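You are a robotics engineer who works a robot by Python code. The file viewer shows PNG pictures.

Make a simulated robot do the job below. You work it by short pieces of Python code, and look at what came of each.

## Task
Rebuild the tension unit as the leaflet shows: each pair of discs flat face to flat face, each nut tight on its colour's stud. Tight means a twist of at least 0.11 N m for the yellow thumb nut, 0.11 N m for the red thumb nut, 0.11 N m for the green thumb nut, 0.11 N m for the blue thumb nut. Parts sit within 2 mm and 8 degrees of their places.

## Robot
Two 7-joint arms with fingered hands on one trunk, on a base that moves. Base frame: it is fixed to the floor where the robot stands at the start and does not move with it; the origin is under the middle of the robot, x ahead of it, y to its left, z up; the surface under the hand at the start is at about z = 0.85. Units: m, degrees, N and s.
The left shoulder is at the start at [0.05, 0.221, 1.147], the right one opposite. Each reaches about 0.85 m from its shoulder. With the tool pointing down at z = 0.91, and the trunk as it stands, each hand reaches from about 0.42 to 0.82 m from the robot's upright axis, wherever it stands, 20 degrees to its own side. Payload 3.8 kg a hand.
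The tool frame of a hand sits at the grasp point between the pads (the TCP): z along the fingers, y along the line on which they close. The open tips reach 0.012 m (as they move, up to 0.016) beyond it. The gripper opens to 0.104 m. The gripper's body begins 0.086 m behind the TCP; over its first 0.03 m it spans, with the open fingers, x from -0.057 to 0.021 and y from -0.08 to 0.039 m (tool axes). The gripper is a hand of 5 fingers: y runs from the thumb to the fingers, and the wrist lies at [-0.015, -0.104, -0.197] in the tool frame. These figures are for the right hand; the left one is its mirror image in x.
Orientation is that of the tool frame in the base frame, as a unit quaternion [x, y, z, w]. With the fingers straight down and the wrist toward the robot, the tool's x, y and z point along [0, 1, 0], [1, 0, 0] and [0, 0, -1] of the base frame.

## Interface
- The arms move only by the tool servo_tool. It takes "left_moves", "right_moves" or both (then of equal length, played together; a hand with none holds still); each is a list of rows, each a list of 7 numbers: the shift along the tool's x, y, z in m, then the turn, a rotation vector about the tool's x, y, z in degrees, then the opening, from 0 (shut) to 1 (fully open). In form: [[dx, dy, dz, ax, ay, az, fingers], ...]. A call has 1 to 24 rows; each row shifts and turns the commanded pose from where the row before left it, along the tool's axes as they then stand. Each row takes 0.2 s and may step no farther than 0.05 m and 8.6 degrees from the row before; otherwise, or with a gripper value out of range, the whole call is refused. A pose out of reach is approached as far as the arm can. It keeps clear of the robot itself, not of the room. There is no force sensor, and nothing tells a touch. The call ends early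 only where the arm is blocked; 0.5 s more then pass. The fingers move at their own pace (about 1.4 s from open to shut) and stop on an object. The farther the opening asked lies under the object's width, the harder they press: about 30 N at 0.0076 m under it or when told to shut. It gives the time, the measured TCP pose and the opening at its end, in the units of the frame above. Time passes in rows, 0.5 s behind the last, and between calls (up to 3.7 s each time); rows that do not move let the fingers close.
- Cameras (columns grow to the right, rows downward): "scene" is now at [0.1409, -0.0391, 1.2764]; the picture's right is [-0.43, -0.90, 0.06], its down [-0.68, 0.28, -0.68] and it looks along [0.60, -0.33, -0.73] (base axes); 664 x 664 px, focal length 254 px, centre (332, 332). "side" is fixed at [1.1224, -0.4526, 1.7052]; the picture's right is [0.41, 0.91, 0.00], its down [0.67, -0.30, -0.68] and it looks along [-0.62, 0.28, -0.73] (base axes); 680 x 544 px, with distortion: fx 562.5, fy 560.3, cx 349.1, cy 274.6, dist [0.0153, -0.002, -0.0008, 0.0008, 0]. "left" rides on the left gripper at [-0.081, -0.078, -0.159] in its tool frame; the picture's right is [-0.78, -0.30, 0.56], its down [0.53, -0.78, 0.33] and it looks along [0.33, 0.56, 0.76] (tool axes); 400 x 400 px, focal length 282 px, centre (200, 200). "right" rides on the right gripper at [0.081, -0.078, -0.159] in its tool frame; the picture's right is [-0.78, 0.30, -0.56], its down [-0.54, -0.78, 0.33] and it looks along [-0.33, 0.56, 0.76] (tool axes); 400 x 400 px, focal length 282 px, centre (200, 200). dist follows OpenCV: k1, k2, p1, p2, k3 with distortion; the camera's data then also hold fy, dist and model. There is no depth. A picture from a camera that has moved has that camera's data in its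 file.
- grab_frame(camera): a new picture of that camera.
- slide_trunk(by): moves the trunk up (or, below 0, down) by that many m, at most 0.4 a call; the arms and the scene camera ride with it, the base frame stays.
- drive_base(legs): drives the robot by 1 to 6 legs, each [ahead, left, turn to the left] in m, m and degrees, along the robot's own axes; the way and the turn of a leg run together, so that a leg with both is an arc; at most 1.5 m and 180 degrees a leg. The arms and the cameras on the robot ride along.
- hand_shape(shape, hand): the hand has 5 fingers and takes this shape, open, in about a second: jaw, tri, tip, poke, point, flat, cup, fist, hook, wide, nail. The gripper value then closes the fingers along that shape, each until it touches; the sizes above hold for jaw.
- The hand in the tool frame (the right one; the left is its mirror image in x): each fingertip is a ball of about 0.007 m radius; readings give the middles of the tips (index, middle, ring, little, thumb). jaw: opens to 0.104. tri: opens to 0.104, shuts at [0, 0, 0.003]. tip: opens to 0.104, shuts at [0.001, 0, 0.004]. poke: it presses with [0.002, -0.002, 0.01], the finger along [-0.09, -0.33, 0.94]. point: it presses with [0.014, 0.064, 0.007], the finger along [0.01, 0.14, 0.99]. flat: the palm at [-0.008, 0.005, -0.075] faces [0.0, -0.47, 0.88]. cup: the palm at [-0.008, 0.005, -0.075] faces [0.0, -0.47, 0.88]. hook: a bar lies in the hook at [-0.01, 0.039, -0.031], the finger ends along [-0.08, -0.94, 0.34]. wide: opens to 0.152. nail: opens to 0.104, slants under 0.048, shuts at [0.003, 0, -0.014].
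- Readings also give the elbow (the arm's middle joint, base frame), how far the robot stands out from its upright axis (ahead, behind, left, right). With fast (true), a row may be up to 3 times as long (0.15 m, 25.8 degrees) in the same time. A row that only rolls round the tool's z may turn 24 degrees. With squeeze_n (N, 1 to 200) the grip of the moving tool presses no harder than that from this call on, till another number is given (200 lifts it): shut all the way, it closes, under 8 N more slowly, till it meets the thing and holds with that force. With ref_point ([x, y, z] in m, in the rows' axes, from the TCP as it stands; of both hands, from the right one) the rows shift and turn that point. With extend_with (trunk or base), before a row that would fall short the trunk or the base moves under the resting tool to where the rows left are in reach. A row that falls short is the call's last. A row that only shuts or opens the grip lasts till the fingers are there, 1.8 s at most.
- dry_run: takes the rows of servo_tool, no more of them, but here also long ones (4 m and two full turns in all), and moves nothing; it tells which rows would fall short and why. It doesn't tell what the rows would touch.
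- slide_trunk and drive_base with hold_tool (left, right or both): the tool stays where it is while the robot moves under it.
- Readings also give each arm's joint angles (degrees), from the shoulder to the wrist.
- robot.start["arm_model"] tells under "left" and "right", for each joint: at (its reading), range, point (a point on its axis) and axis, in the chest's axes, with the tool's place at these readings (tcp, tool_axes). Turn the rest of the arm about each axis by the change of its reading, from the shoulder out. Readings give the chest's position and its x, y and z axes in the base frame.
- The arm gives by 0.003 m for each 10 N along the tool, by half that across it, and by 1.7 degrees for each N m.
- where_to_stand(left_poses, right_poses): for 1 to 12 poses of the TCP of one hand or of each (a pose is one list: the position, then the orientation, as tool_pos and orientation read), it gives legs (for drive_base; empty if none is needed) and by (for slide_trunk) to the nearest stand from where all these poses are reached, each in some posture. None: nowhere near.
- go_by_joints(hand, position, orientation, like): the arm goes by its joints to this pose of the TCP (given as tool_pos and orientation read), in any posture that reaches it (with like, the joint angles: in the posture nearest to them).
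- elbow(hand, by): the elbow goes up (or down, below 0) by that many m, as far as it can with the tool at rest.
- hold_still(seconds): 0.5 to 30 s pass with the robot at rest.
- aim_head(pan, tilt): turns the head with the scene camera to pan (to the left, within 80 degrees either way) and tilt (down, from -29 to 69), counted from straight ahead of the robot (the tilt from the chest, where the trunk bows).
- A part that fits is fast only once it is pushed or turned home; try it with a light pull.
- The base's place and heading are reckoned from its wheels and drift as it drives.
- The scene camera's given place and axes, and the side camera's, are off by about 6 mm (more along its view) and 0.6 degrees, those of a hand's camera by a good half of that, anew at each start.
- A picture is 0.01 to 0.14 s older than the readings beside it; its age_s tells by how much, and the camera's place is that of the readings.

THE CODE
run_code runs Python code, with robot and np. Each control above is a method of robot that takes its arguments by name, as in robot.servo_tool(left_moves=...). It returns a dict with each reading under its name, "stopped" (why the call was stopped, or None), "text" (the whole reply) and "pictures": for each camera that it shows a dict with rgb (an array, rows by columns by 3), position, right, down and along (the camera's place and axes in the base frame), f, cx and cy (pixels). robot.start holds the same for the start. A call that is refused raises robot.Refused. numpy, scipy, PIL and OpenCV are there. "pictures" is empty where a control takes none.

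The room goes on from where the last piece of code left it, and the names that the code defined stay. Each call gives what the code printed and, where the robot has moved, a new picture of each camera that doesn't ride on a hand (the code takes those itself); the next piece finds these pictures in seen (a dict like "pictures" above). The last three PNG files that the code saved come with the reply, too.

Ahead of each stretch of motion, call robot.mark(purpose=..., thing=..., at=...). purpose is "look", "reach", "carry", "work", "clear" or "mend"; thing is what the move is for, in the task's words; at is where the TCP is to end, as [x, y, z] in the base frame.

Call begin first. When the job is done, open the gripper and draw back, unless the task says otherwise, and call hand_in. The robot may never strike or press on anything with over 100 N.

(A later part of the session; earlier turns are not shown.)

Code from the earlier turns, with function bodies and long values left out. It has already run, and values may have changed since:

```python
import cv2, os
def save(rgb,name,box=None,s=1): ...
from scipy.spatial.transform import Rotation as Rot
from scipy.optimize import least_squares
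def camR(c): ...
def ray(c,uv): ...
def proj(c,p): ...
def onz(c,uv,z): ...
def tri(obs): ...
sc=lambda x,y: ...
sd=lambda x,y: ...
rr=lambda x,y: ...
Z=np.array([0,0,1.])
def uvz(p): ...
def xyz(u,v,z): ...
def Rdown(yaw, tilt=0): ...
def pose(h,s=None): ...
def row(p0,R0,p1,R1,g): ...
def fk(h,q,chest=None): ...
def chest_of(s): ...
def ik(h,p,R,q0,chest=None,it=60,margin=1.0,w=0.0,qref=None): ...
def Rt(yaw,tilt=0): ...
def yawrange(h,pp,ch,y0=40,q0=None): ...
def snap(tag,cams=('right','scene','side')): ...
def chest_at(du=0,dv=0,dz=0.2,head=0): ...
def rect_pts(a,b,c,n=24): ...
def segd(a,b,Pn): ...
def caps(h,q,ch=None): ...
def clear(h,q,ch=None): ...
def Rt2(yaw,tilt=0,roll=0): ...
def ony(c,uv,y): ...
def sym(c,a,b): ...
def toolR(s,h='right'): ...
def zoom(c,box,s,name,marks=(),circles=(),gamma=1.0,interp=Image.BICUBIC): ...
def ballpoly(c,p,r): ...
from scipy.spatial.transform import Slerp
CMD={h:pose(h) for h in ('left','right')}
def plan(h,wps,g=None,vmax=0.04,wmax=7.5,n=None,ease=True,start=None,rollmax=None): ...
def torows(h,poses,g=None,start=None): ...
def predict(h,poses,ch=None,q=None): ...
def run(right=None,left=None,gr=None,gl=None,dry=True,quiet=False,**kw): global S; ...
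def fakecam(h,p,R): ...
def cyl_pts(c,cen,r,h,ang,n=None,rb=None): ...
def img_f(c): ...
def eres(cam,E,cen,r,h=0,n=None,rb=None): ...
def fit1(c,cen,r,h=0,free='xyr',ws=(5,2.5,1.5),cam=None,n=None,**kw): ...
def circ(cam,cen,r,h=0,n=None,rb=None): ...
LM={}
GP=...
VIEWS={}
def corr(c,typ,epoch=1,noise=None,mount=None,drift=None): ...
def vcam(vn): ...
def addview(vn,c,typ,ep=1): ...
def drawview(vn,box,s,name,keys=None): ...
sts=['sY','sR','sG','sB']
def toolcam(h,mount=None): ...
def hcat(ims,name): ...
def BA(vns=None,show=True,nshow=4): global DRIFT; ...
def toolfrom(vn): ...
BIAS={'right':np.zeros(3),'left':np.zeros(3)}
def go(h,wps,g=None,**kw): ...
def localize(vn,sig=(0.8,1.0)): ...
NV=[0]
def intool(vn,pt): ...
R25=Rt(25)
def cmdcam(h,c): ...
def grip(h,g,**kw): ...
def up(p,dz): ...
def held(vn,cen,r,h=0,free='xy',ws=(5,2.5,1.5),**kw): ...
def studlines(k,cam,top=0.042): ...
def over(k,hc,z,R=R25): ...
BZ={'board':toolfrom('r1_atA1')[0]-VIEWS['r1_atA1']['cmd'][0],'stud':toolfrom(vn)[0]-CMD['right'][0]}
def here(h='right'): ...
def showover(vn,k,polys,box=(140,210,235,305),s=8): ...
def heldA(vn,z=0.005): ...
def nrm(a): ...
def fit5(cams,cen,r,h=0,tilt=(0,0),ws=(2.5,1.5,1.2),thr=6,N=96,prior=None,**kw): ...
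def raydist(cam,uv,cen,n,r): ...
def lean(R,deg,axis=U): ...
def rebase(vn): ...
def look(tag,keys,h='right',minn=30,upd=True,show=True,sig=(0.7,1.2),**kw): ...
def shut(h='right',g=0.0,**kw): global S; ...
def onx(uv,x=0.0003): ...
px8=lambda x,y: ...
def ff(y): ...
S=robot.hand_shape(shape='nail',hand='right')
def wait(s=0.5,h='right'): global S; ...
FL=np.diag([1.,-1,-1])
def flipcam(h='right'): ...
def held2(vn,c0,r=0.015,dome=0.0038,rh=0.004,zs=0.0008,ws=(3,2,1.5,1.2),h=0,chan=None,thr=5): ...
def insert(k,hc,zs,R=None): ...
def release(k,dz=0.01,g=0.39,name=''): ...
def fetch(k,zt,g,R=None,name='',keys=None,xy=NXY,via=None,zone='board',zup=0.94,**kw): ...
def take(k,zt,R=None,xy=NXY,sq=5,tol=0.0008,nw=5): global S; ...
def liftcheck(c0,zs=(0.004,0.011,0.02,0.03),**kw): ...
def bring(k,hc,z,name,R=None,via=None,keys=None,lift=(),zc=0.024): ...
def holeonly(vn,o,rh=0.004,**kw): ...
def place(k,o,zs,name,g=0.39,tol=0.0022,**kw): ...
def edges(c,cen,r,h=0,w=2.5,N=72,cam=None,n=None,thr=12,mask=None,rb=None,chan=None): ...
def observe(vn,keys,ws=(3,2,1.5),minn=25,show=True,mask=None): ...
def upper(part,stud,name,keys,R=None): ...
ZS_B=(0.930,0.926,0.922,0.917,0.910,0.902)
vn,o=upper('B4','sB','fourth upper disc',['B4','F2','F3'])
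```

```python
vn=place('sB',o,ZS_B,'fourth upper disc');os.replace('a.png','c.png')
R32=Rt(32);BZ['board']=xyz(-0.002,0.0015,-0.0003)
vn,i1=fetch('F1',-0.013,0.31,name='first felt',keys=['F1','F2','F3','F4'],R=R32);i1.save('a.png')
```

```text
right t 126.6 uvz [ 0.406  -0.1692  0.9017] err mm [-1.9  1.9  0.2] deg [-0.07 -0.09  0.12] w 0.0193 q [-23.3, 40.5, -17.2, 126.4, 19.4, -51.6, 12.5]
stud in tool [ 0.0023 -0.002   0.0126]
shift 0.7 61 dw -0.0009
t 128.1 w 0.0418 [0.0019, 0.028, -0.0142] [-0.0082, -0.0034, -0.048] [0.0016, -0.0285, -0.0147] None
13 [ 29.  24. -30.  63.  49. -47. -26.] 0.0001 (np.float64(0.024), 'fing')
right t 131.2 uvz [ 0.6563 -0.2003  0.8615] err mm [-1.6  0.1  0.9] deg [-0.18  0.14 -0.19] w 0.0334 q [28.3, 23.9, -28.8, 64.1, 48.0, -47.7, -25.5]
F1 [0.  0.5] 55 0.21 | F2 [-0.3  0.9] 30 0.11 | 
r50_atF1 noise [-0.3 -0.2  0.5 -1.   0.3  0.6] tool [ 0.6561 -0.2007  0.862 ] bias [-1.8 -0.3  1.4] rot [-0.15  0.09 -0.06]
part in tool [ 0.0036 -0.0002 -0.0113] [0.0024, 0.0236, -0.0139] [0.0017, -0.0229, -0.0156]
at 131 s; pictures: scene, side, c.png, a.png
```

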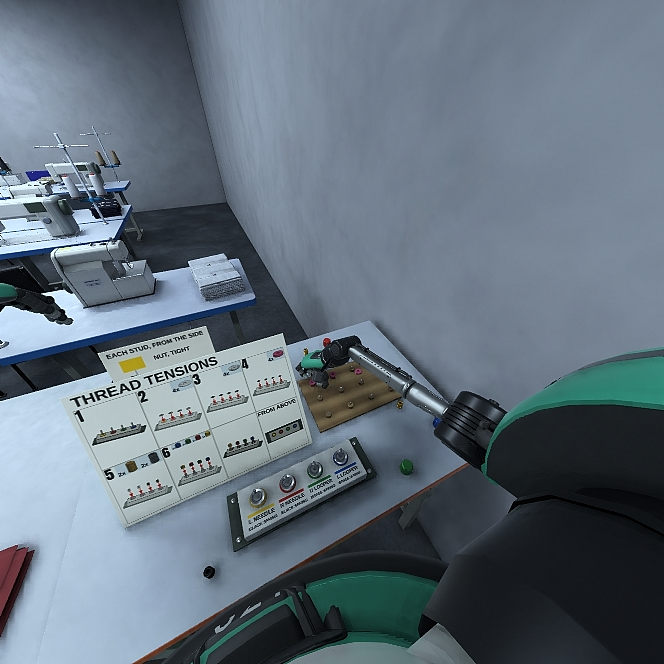

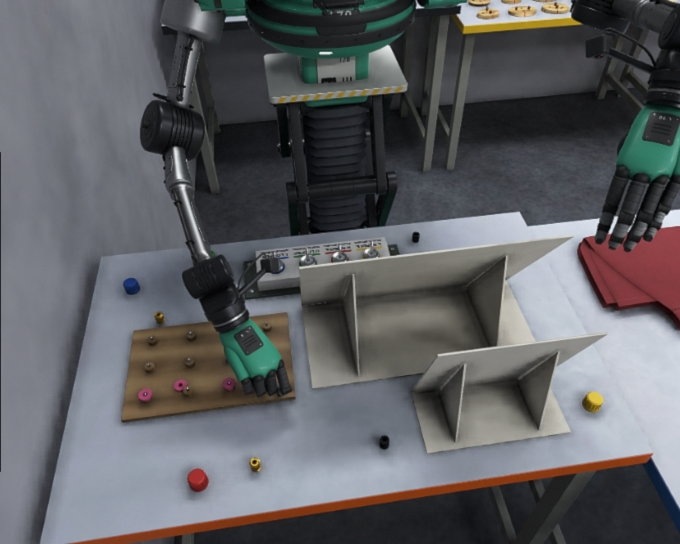

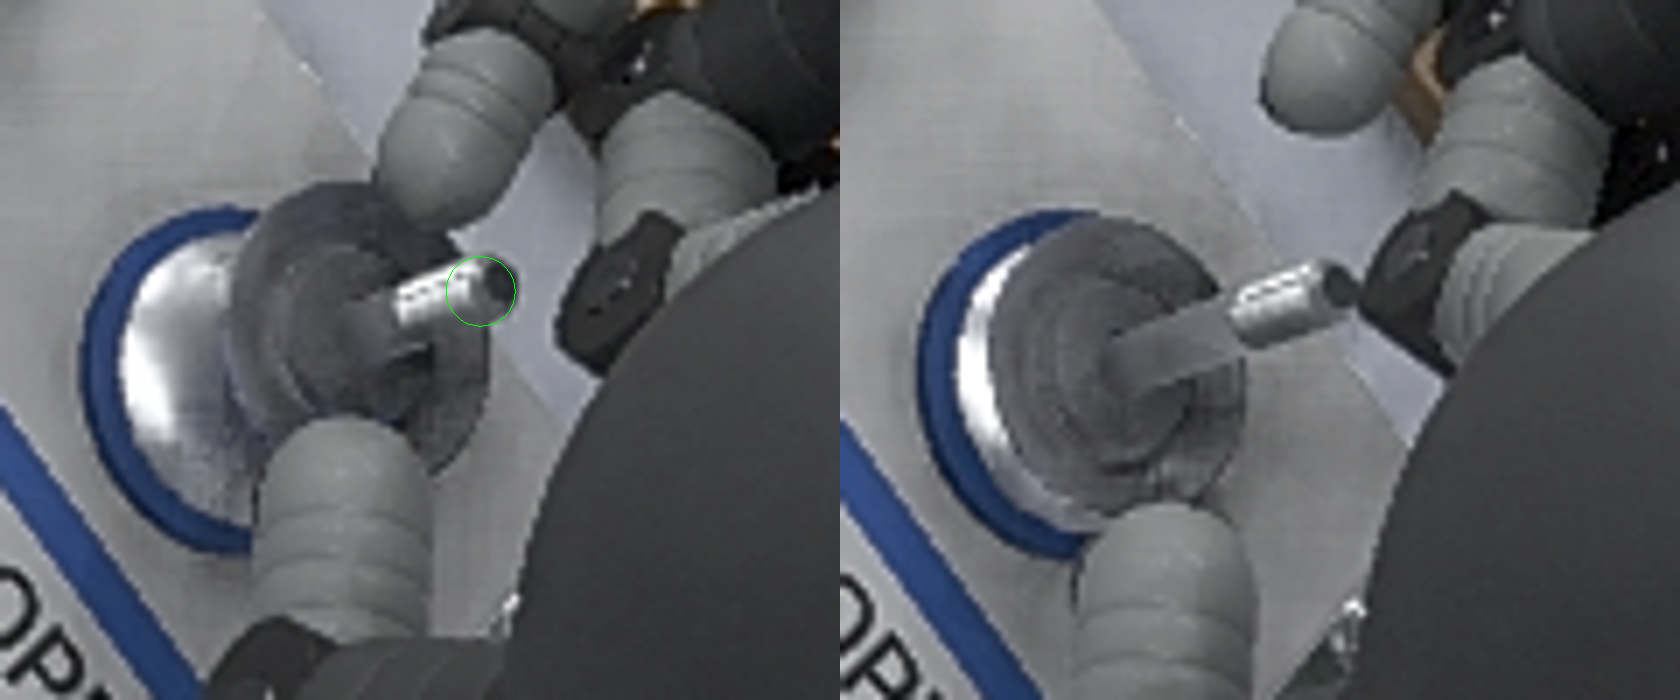

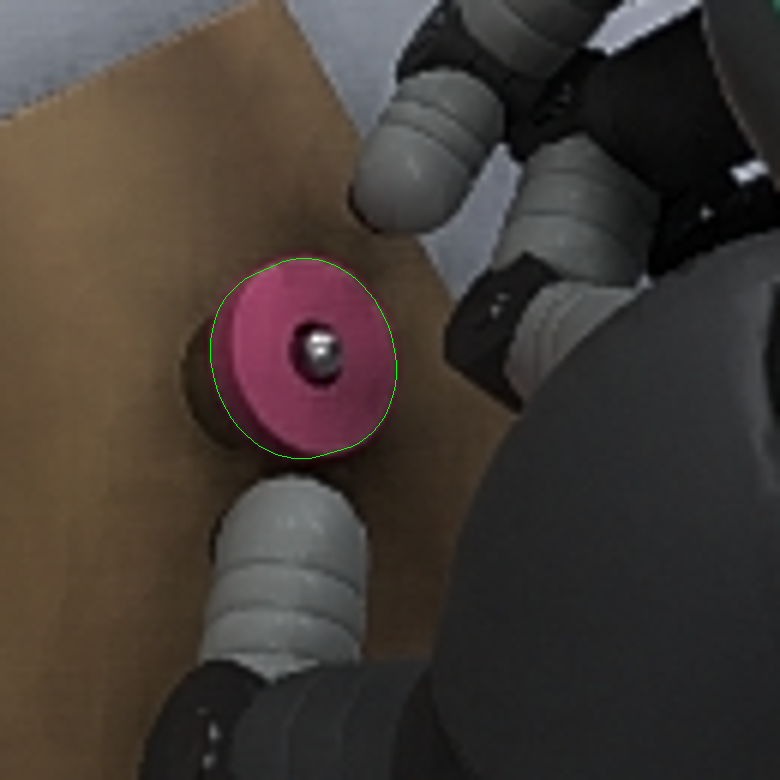

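```python
i2=take('F1',-0.013,R=R32,xy=(0.0022,-0.0008))
robot.mark(purpose='carry',thing='first felt onto the yellow stud',at=[float(x) for x in np.round(np.r_[LM['sY']['c'][:2],0.9],3)])
FK=dict(r=0.0109,h=0.0042,chan=(0.5,-1,0.5))
def heldF(vn,c0=(0.0022,-0.001,-0.013)):
    """felt: outline by colour, hole by its own edge"""
    f=held(vn,c0,FK['r'],FK['h'],ws=(4,2.5,1.5),thr=6,N=120,chan=FK['chan'])
    fh=held(vn,f['c'],0.0037,0,free='xyr',ws=(2,1.5,1.2),thr=6,N=48)
    fz=held(vn,f['c'],FK['r'],FK['h'],free='xyz',ws=(1.5,1.2),thr=6,N=120,chan=FK['chan'])
    print('felt',f['c'],f['n'],round(f['rms'],2),'hole',fh['c'],round(fh['r'],4),fh['n'],'zfree',fz['c'])
    return dict(c=f['c'],hole=(f['c']+fh['c'])/2,polys=[f['poly'],fh['poly']])
def raw(tag,h='right'):
    c=robot.grab_frame(camera=h)['pictures'][h];NV[0]+=1;vn=f'{h[0]}{NV[0]}_{tag}';addview(vn,c,h);VIEWS[vn]['S']=S;VIEWS[vn]['cmd']=CMD[h];rebase(vn);return vn
p0=here();run([(up(p0,z),R32) for z in (0.004,0.011,0.02,0.03)],dry=False)
vn=raw('lift');o=heldF(vn);print(S['right_fingertips'])
hcat([i2,zoom(VIEWS[vn]['c'],(160,195,260,295),8,None,circles=o['polys'],gamma=0.7)],'a.png')
```

```text
settle [-0.2171  1.5118 -1.7285]
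t 133.3 w 0.0155 [0.0032, 0.015, -0.0143] [0.0025, -0.0168, -0.015] None
right t 134.5 uvz [ 0.6563 -0.197   0.8907] err mm [-1.3  1.9  1.9] deg [-0.25  0.04 -0.19] w 0.015 q [28.2, 25.5, -28.4, 69.7, 46.6, -51.5, -21.7]
felt [ 0.0032 -0.0011 -0.013 ] 69 0.22 hole [ 0.0032 -0.0009 -0.013 ] 0.0037 43 zfree [ 0.003  -0.0009 -0.0127]
[[0.0033, 0.0143, -0.014], [-0.0079, -0.0022, -0.057], [-0.0255, -0.0066, -0.063], [-0.0373, -0.0057, -0.0693], [0.0025, -0.0168, -0.015]]
at 135 s; pictures: scene, side, a.png
```

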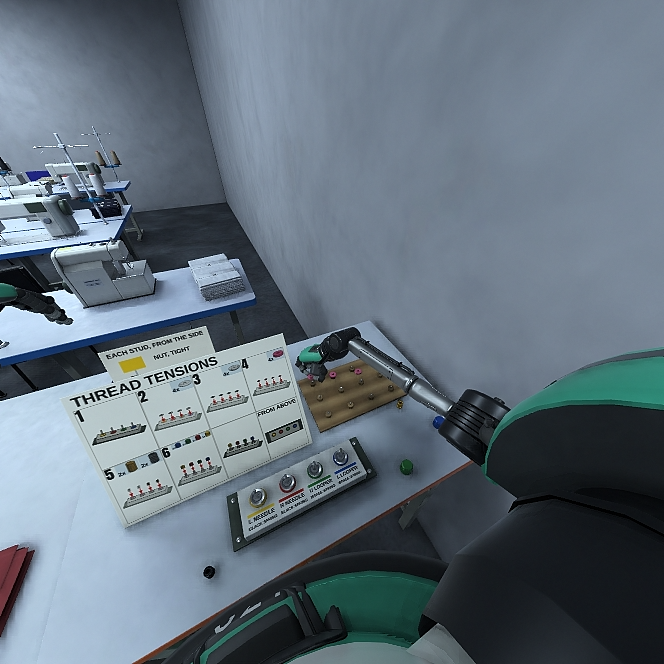

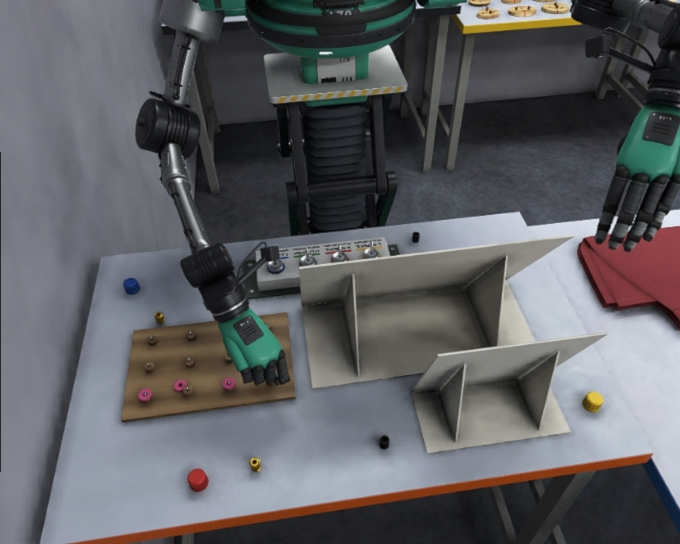

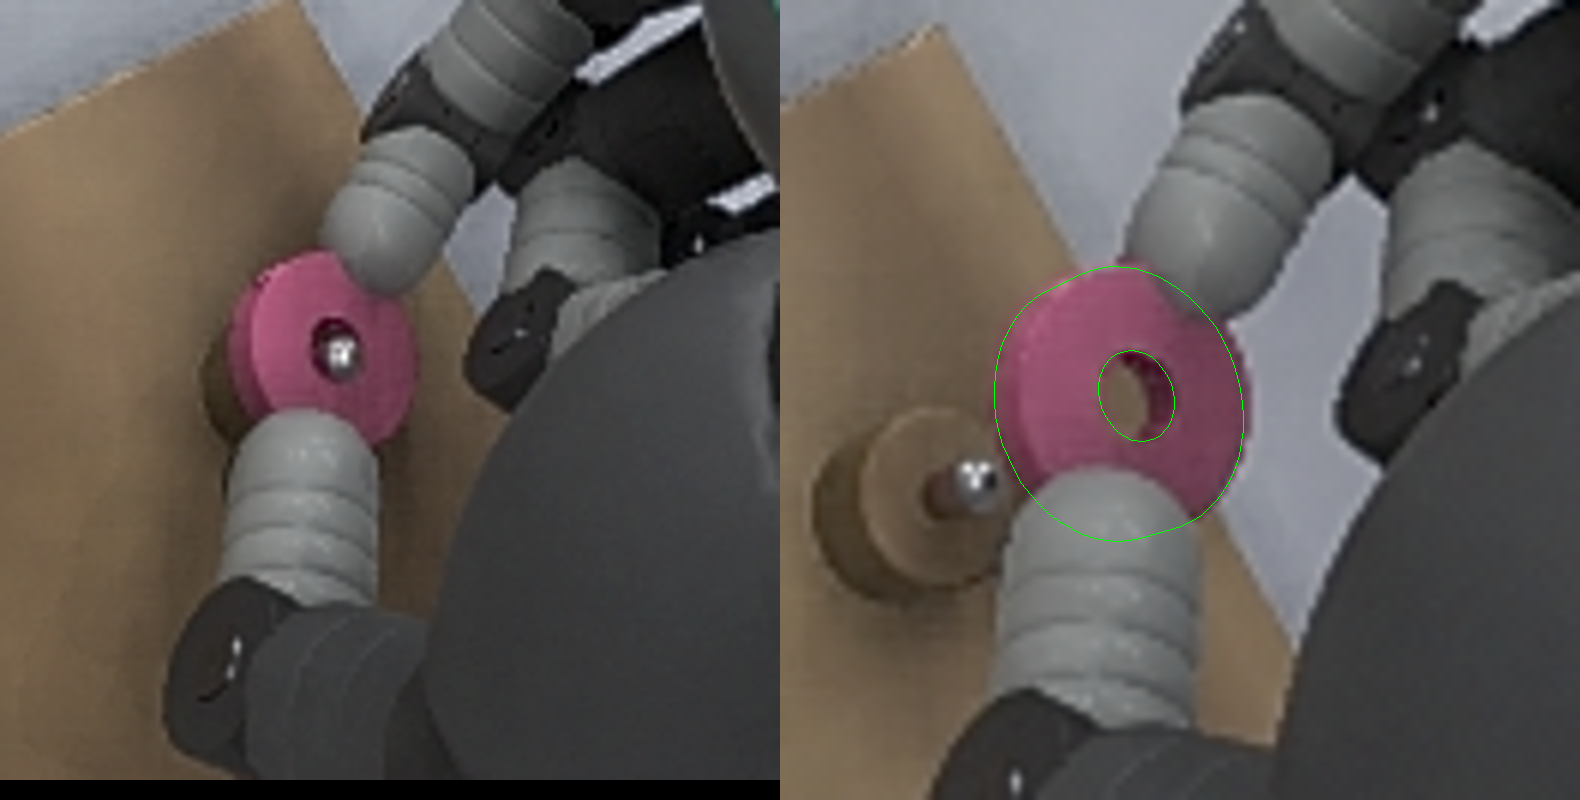

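```python
BZ['stud']=xyz(-0.0018,0.0009,0.0)
vn=bring('sY',o['hole'],0.929,'first felt onto the yellow stud',via=[(xyz(0.59,-0.205,0.915),R32),(xyz(0.50,-0.20,0.94),Rt(29)),(xyz(0.43,-0.135,0.953),R25)])
o=heldF(vn,o['c']);showover(vn,'sY',o['polys'],box=(145,205,240,300))
```

```text
16 [ -5.  15. -45. 119.  -7. -71.  24.] 0.0001 (np.float64(0.037), 'fing')
right t 138.2 uvz [0.4073 0.0228 0.93  ] err mm [-1.9  0.3  1. ] deg [-0.32 -0.03  0.12] w 0.0127 q [-5.0, 14.9, -44.7, 119.6, -7.6, -71.2, 23.7]
sY [-0.7  0.7] 51 0.22 | sG [-1.3  1.1] 30 0.21 | 
r52_oversY noise [ 0.4 -0.8  0.1 -1.2  0.2  2.4] tool [0.408  0.0222 0.9302] bias [-1.2 -0.4  1.2] rot [-0.23 -0.    0.2 ]
stud in tool [ 0.0048 -0.001   0.0406]
felt [ 0.003  -0.0022 -0.013 ] 56 0.19 hole [ 0.0039 -0.0028 -0.013 ] 0.0031 47 zfree [ 0.0054 -0.0052 -0.0187]
at 138 s; pictures: scene, side, a.png
```

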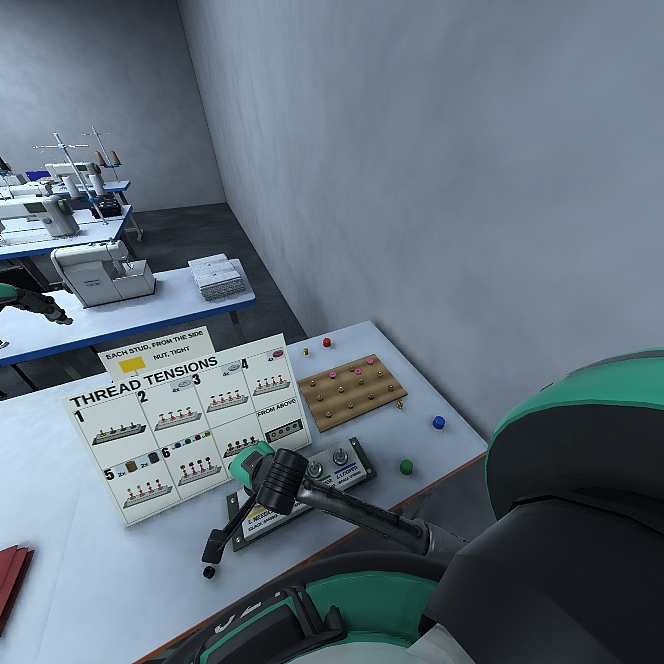

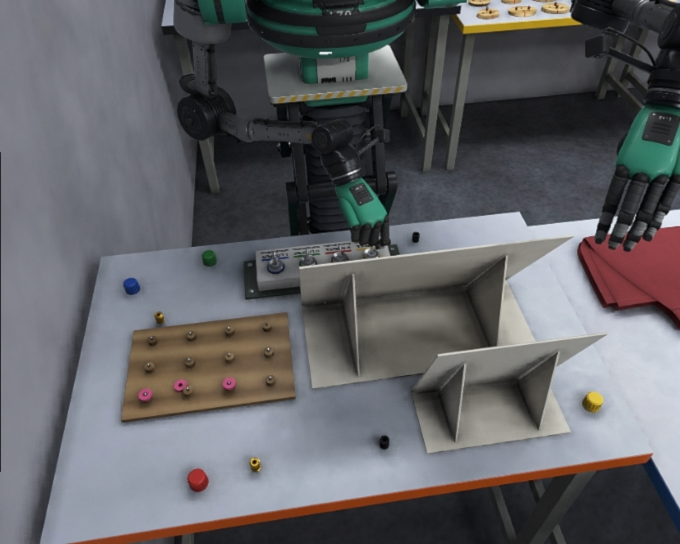

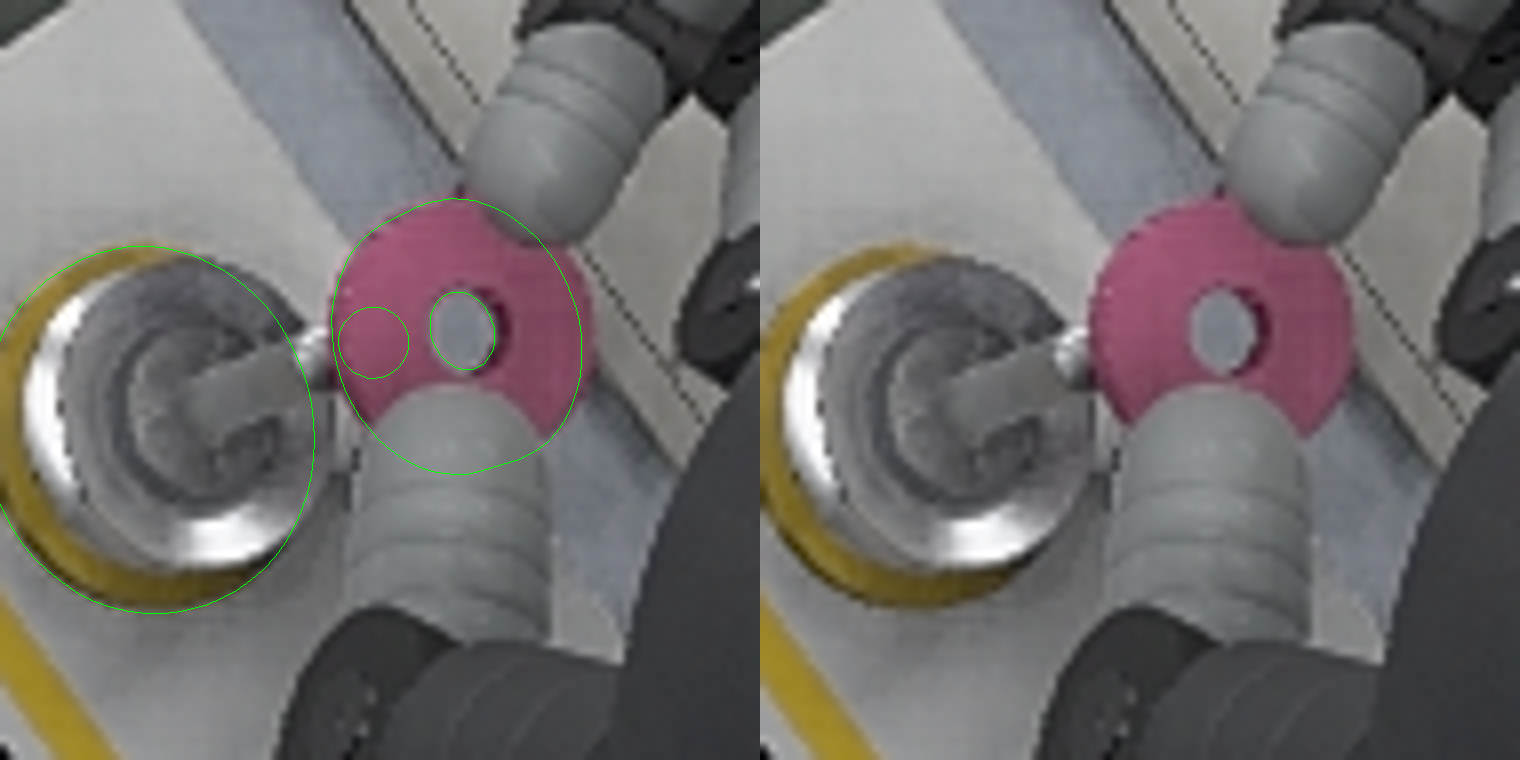

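```python
print(S['right_fingertips'])
c=VIEWS[vn]['c']
def heldF5(vn,c0,t0=(0,0),zs=0.001,r=0.011,h=0.004,rh=0.0037,ws=(3,2,1.5,1.2),mask=None):
    v=VIEWS[vn];cam=flipcam(v['typ']);x=np.r_[FL@np.array(c0)*1e3,np.array(t0)*15];z0=x[2]   # x[:3]: middle of the felt's body
    nn=lambda y:np.r_[y[3:5]/15,1]/np.linalg.norm(np.r_[y[3:5]/15,1])
    top=lambda y:y[:3]*1e-3+0.5*h*nn(y)
    for w in ws:
        n=nn(x);E=edges(v['c'],top(x),r,h,w,N=120,cam=cam,n=n,thr=6,chan=(0.5,-1,0.5),mask=mask)
        # see-through part of the hole: near side is the top edge, far side the bottom edge
        ang=np.linspace(0,2*np.pi,48,endpoint=False)
        Et=edges(v['c'],top(x),rh,0,min(w,1.5),N=48,cam=cam,n=n,thr=5,chan=(-1,0,0.3));Eb=edges(v['c'],top(x)-h*n,rh,0,min(w,1.5),N=48,cam=cam,n=n,thr=5,chan=(-0.5,1,-0.5))
        Et2=edges(v['c'],top(x),rh,0,min(w,1.5),N=48,cam=cam,n=n,thr=5,chan=(-0.5,1,-0.5))
        def nearside(E_):
            pt,rad=cyl_pts(cam,top(x),rh,0,E_[:,0],n);d=cam['position']-top(x);d=d-(d@n)*n;return rad@d/np.linalg.norm(d)
        Et=np.r_[Et[nearside(Et)<-0.3],Et2[nearside(Et2)>0.4]];Eb=Eb[nearside(Eb)<-0.5]
        def f(y):
            n=nn(y);return np.r_[eres(cam,E,top(y),r,h,n),eres(cam,Et,top(y),rh,0,n),eres(cam,Eb,top(y)-h*n,rh,0,n)]
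        def g(y):
            e=f(y);sc=0.25*w;return np.r_[np.sign(e)*sc*np.sqrt(np.log1p((e/sc)**2))/0.5,(y[2]-z0)/(zs*1e3),y[3:5]/10.0]
        x=least_squares(g,x).x
    n=nn(x);e=f(x)
    o=dict(c=FL@top(x),mid=FL@x[:3]*1e-3,n=FL@n,hole=FL@x[:3]*1e-3,polys=[circ(cam,top(x),r,h,n),circ(cam,top(x),rh,0,n),circ(cam,top(x)-h*n,rh,0,n)])
    print('mid',o['mid'],'n',o['n'],'tilt',np.degrees(np.arccos(n[2])).round(1),'inl',int((np.abs(e)<0.5).sum()),len(e));return o
o0=heldF5('r51_lift',(0.003,-0.001,-0.011))
ims=[]
for t0 in [(0.2,0.2),(0.35,0.1)]:
    o=heldF5(vn,(0.003,-0.002,-0.011),t0);ims.append(zoom(c,(178,222,228,272),15,None,circles=o['polys'],gamma=0.8))
hcat(ims,'a.png')
hcat([zoom(VIEWS['r51_lift']['c'],(178,222,228,272),15,None,circles=o0['polys'],gamma=0.8),zoom(c,(178,222,228,272),15,None,gamma=0.8)],'b.png')
```

```text
[[0.0028, 0.0135, -0.0129], [-0.0079, -0.0022, -0.057], [-0.0252, -0.0049, -0.0643], [-0.0373, -0.0057, -0.0693], [0.0021, -0.0165, -0.0139]]
mid [ 0.0028 -0.0005 -0.0105] n [-0.0173 -0.1294 -0.9914] tilt 7.5 inl 127 139
mid [ 0.0015 -0.0003 -0.0084] n [ 0.1561 -0.2317 -0.9602] tilt 16.2 inl 122 135
mid [ 0.0015 -0.0003 -0.0084] n [ 0.1539 -0.234  -0.96  ] tilt 16.3 inl 122 135
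at 138 s; pictures: a.png, b.png
```

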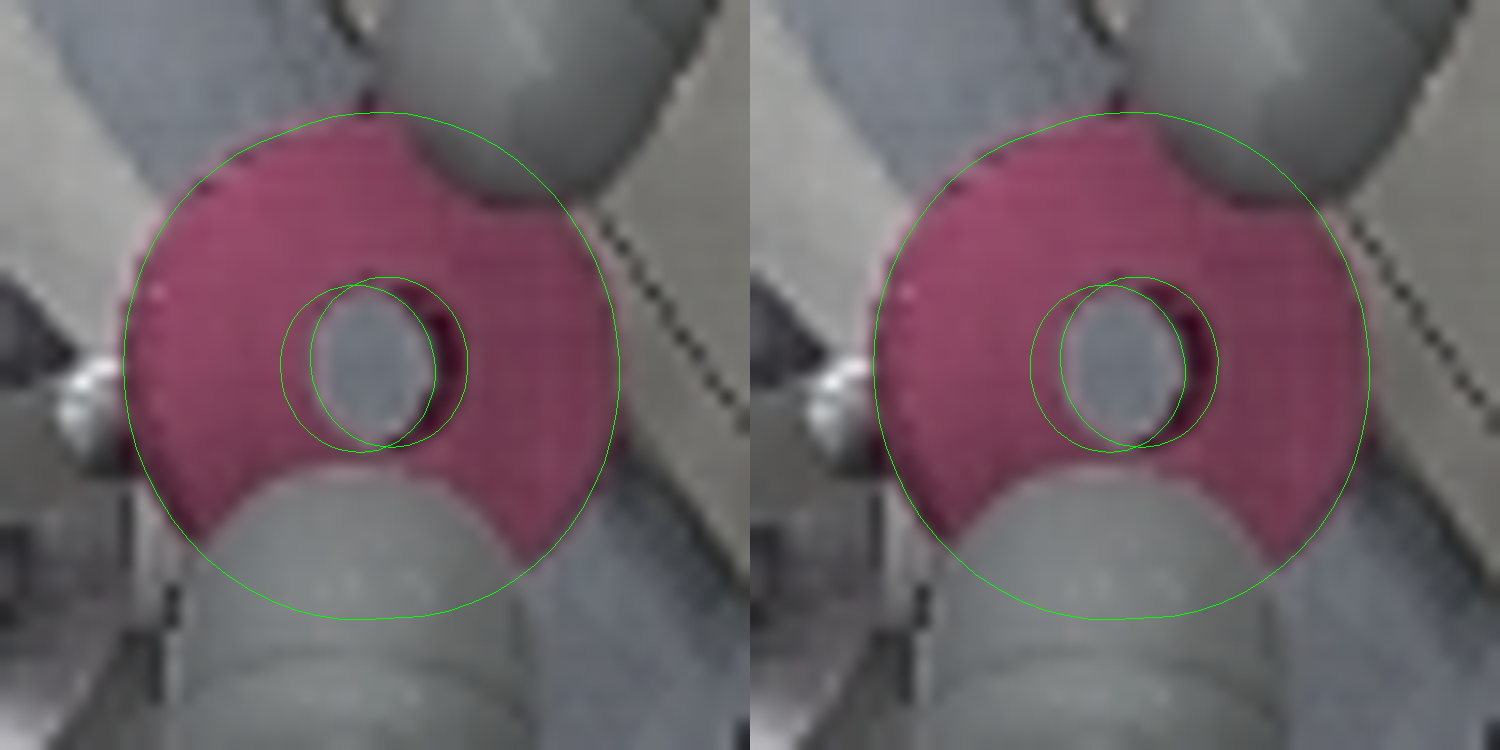

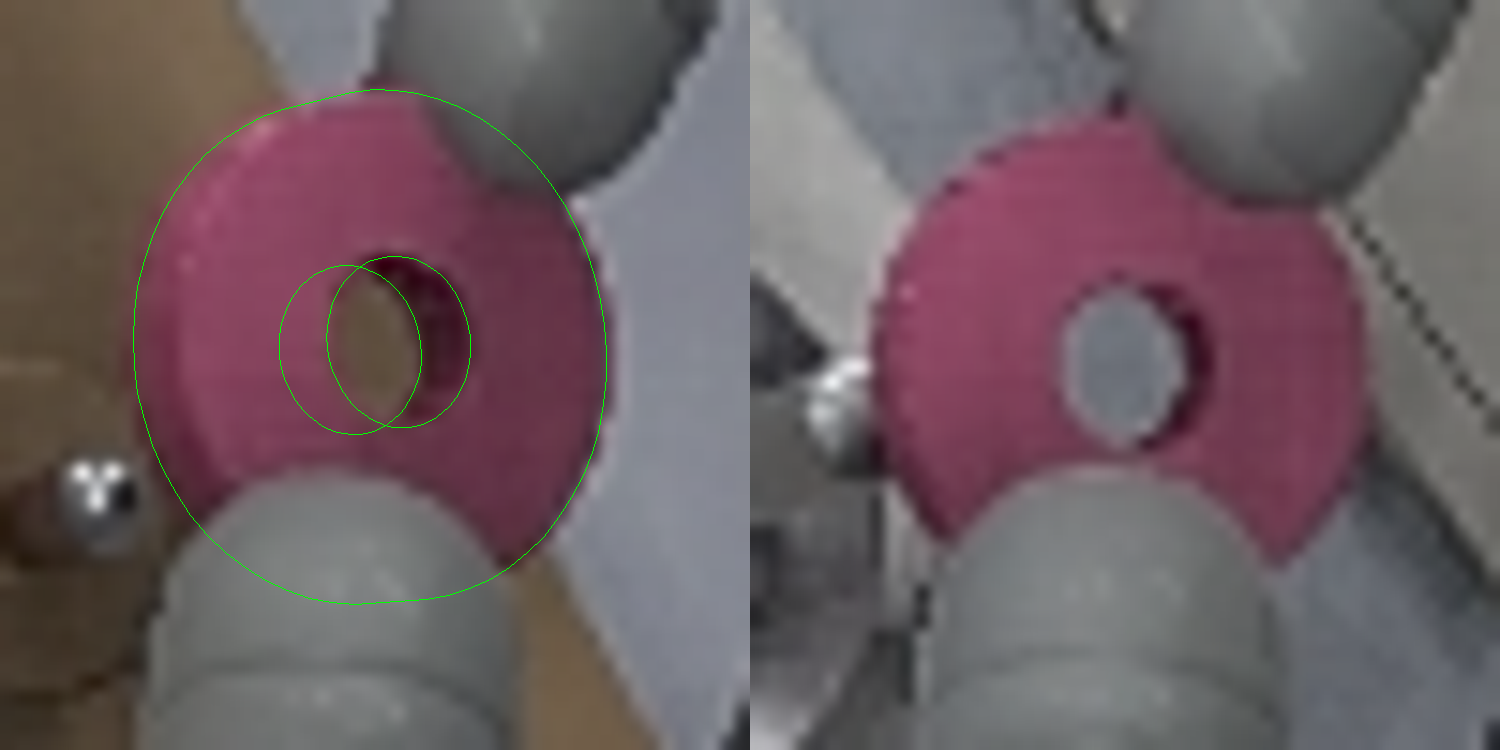

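```python
def level(R,n):
    a=R@n;ax=np.cross(a,Z);s=np.linalg.norm(ax)
    return Rot.from_rotvec(ax/s*np.arcsin(s)).as_matrix()@R
def atpt(k,hc,z,R):
    """tool place so that tool point hc is on the stud's line at height z"""
    return np.r_[LM[k]['c'][:2],z]-R@hc
mid=np.array([0.0019,-0.0008,-0.0092]);Rv=level(R25,o['n'])
Rh=Slerp([0,1],Rot.from_matrix([R25,Rv]))([1/3,2/3]).as_matrix()
ps=[(atpt('sY',mid,0.9405,Rh[0])-BIAS['right'],Rh[0]),(atpt('sY',mid,0.9405,Rh[1])-BIAS['right'],Rh[1]),(atpt('sY',mid,0.939,Rv)-BIAS['right'],Rv)]
print(predict('right',ps));run(ps)
vn=look('leanY',sts,minn=28)
o=heldF5(vn,mid,(FL@o['n'])[:2]/0.96);p,R=toolfrom(vn)
print('felt - stud',uvz(p+R@o['mid']-LM['sY']['c']),'normal',uvz(R@o['n']))
showover(vn,'sY',o['polys'],box=(145,205,240,300))
```

```text
(array([  1.,  10., -39., 114.,   9., -83.,  20.]), np.float64(0.0), (np.float64(0.056), 'fing'))
right t 139.2 uvz [0.4035 0.0253 0.9283] err mm [-1.7  0.  -0.2] deg [0.14 0.1  0.13] w 0.0127 q [2.7, 12.2, -40.6, 114.1, 11.2, -82.8, 22.4]
sY [-1.7  0. ] 50 0.23 | sG [-2.4  1. ] 42 0.2 | 
r53_leanY noise [ 1.1 -0.1  1.5 -1.5 -0.3  3.9] tool [0.4049 0.0254 0.9299] bias [-0.4  0.2  1.4] rot [-0.02  0.03  0.29]
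mid [ 0.0017 -0.0004 -0.0086] n [ 0.1102 -0.2543 -0.9608] tilt 16.1 inl 122 136
felt - stud [0.001  0.0006 0.049 ] normal [ 0.0007 -0.0478  0.9989]
at 139 s; pictures: scene, side, a.png
```

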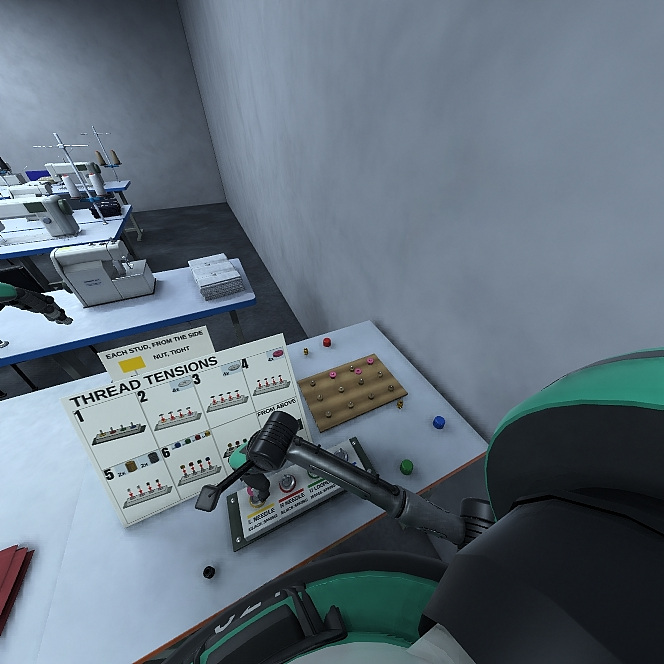

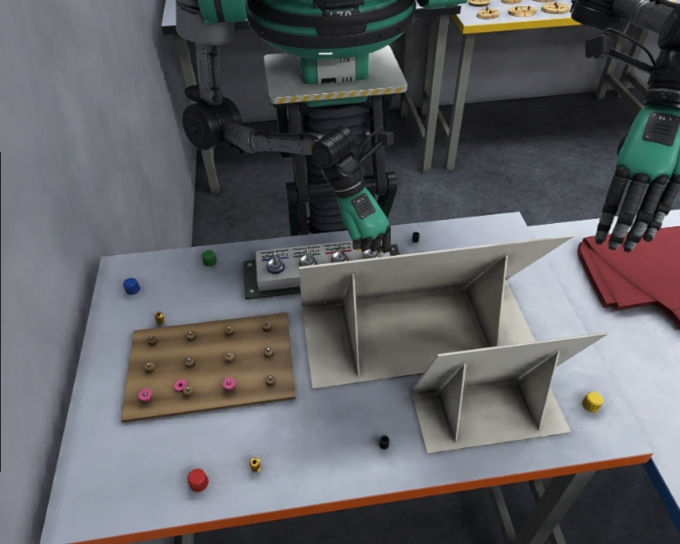

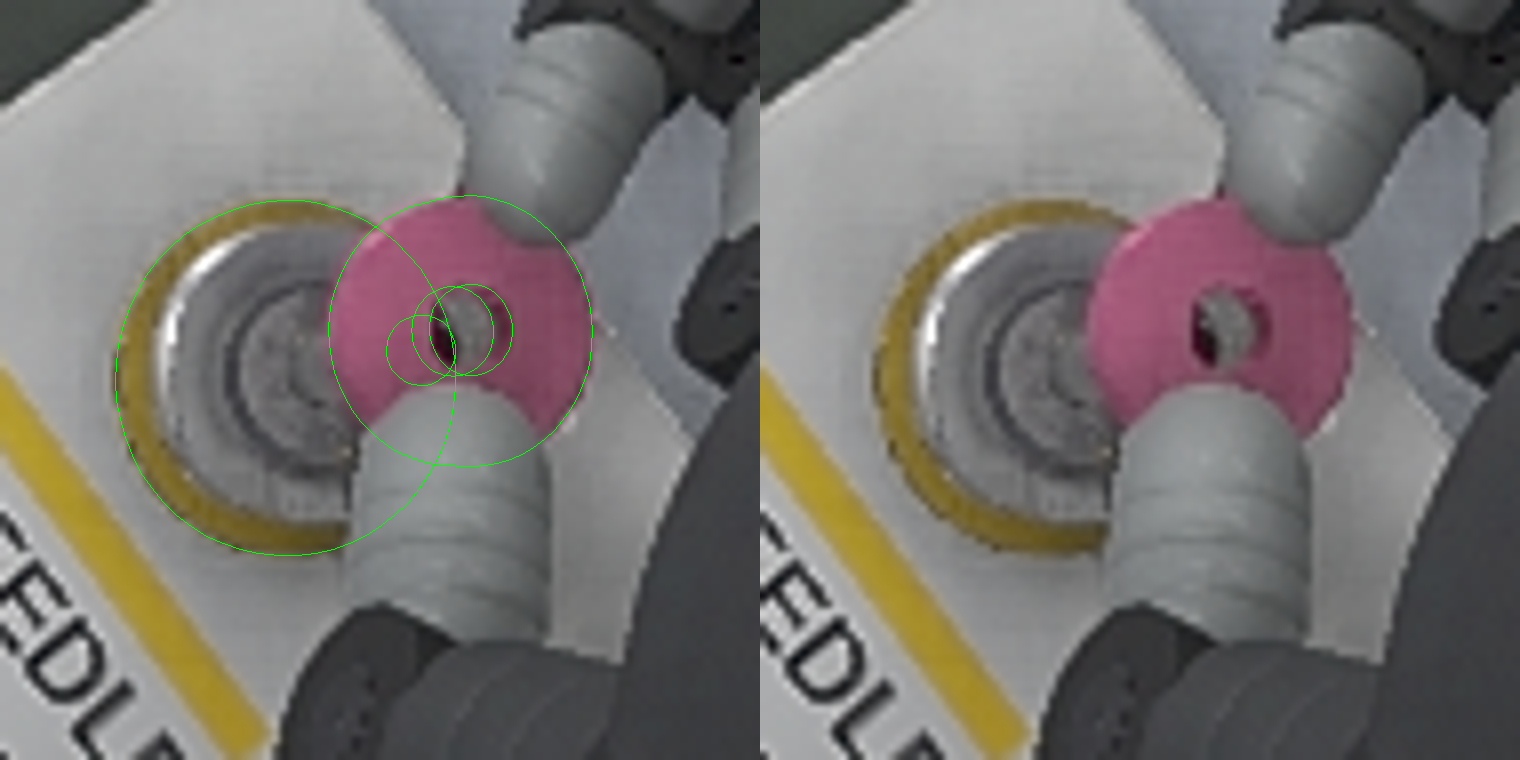

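```python
def insertF(k,o,R,zs=(0.9375,0.934,0.931,0.927,0.920,0.912)):
    w0=S['right_gripper_width']
    run([(atpt(k,o['mid'],z,R)-BIAS['right'],R) for z in zs],dry=False)
    vn=look('in'+k,[x for x in sts],upd=False,show=False,minn=28)
    o2=heldF5(vn,o['mid'],(FL@o['n'])[:2]/abs(o['n'][2]));p,R_=toolfrom(vn)
    d=uvz(p+R_@o2['mid']-LM[k]['c']);print('felt - stud',d,'dw',round(S['right_gripper_width']-w0,4))
    cam=vcam(vn);im=zoom(VIEWS[vn]['c'],(150,200,270,300),7,None,circles=[ballpoly(cam,LM[k]['c']+[0,0,0.04],0.003)],gamma=0.7)
    ok=np.hypot(d[0],d[1])<0.002 and np.linalg.norm(o2['mid']-o['mid'])<0.0025 and abs(S['right_gripper_width']-w0)<0.003
    return ok,im
o['mid']=(o['mid']+mid)/2
ok,im=insertF('sY',o,Rv);im.save('a.png');print(ok)
```

```text
right t 140.9 uvz [0.4032 0.0265 0.9021] err mm [-1.2  1.8  0.5] deg [ 0.09 -0.16  0.19] w 0.0127 q [1.5, 12.7, -41.0, 110.7, 10.5, -78.1, 22.0]
mid [ 0.0016 -0.0002 -0.0084] n [ 0.0968 -0.2591 -0.961 ] tilt 16.1 inl 82 92
felt - stud [-0.0005  0.0004  0.0215] dw 0.0
True
at 141 s; pictures: scene, side, a.png
```

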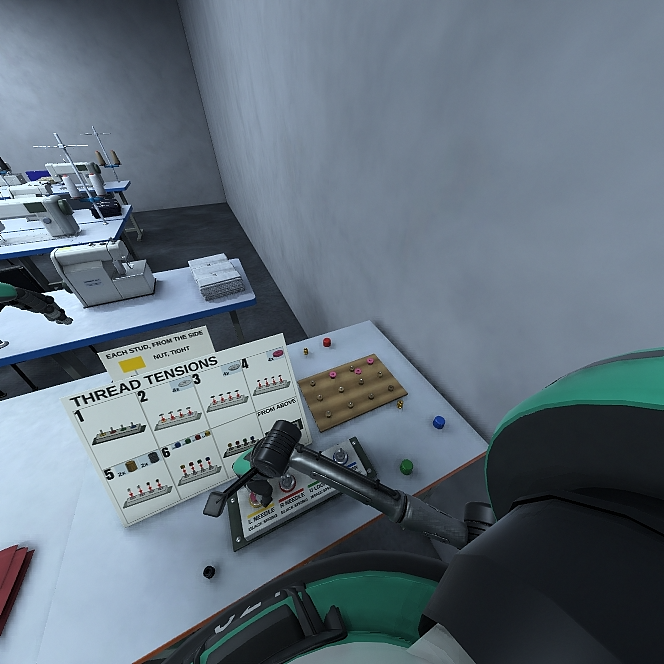

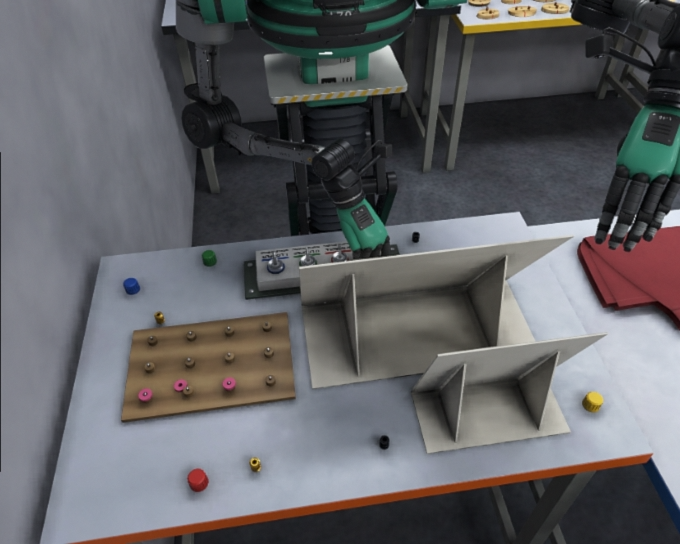

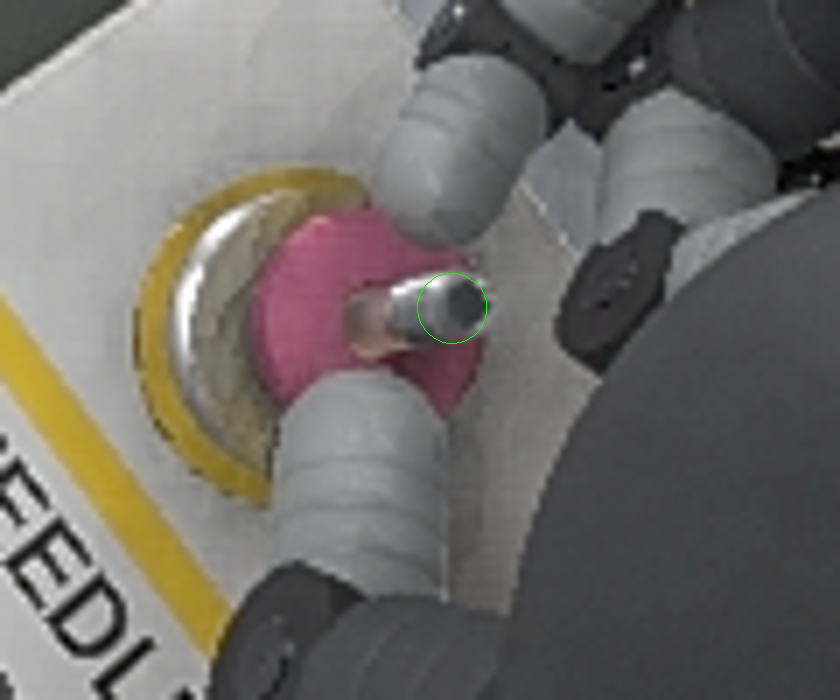

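```python
vn,i0=release('sY',0,g=0.31,name='first felt');i0.save('c.png')
GP['F'].update(r=0.0109,h=0.0042);GP['F3'].update(r=0.0109,h=0.0042)
BZ['board']=xyz(-0.0018,0.0012,0.0005)
FXY=(0.0025,-0.0009)
vn,i1=fetch('F2',-0.0148,0.31,name='second felt',keys=['F2','F3','F4'],xy=FXY)
i1.save('a.png')
```

```text
t 142.4 w 0.0327 [0.0015, 0.0245, -0.0139] [-0.0076, -0.0042, -0.048] [0.0019, -0.0248, -0.0138] None
18 [ 27.  28. -25.  62.  51. -46. -26.] 0.0001 (np.float64(0.038), 'fing')
right t 146.7 uvz [ 0.6556 -0.2689  0.8592] err mm [-1.5  2.1  1.2] deg [-0.07 -0.09  0.12] w 0.033 q [26.6, 28.6, -25.1, 62.7, 51.0, -46.0, -25.5]
F2 [1.6 1.2] 50 0.22 | F3 [1.2 0.8] 45 0.21 | 
r56_atF2 noise [-1.1 -0.9 -0.6 -1.1  1.1  0.9] tool [ 0.6547 -0.2702  0.8585] bias [-2.4  0.8  0.6] rot [-0.1   0.02  0.11]
part in tool [ 0.0026 -0.0002 -0.0147] [0.0015, 0.0245, -0.0139] [0.0019, -0.0248, -0.0138]
at 147 s; pictures: scene, side, c.png, a.png
```

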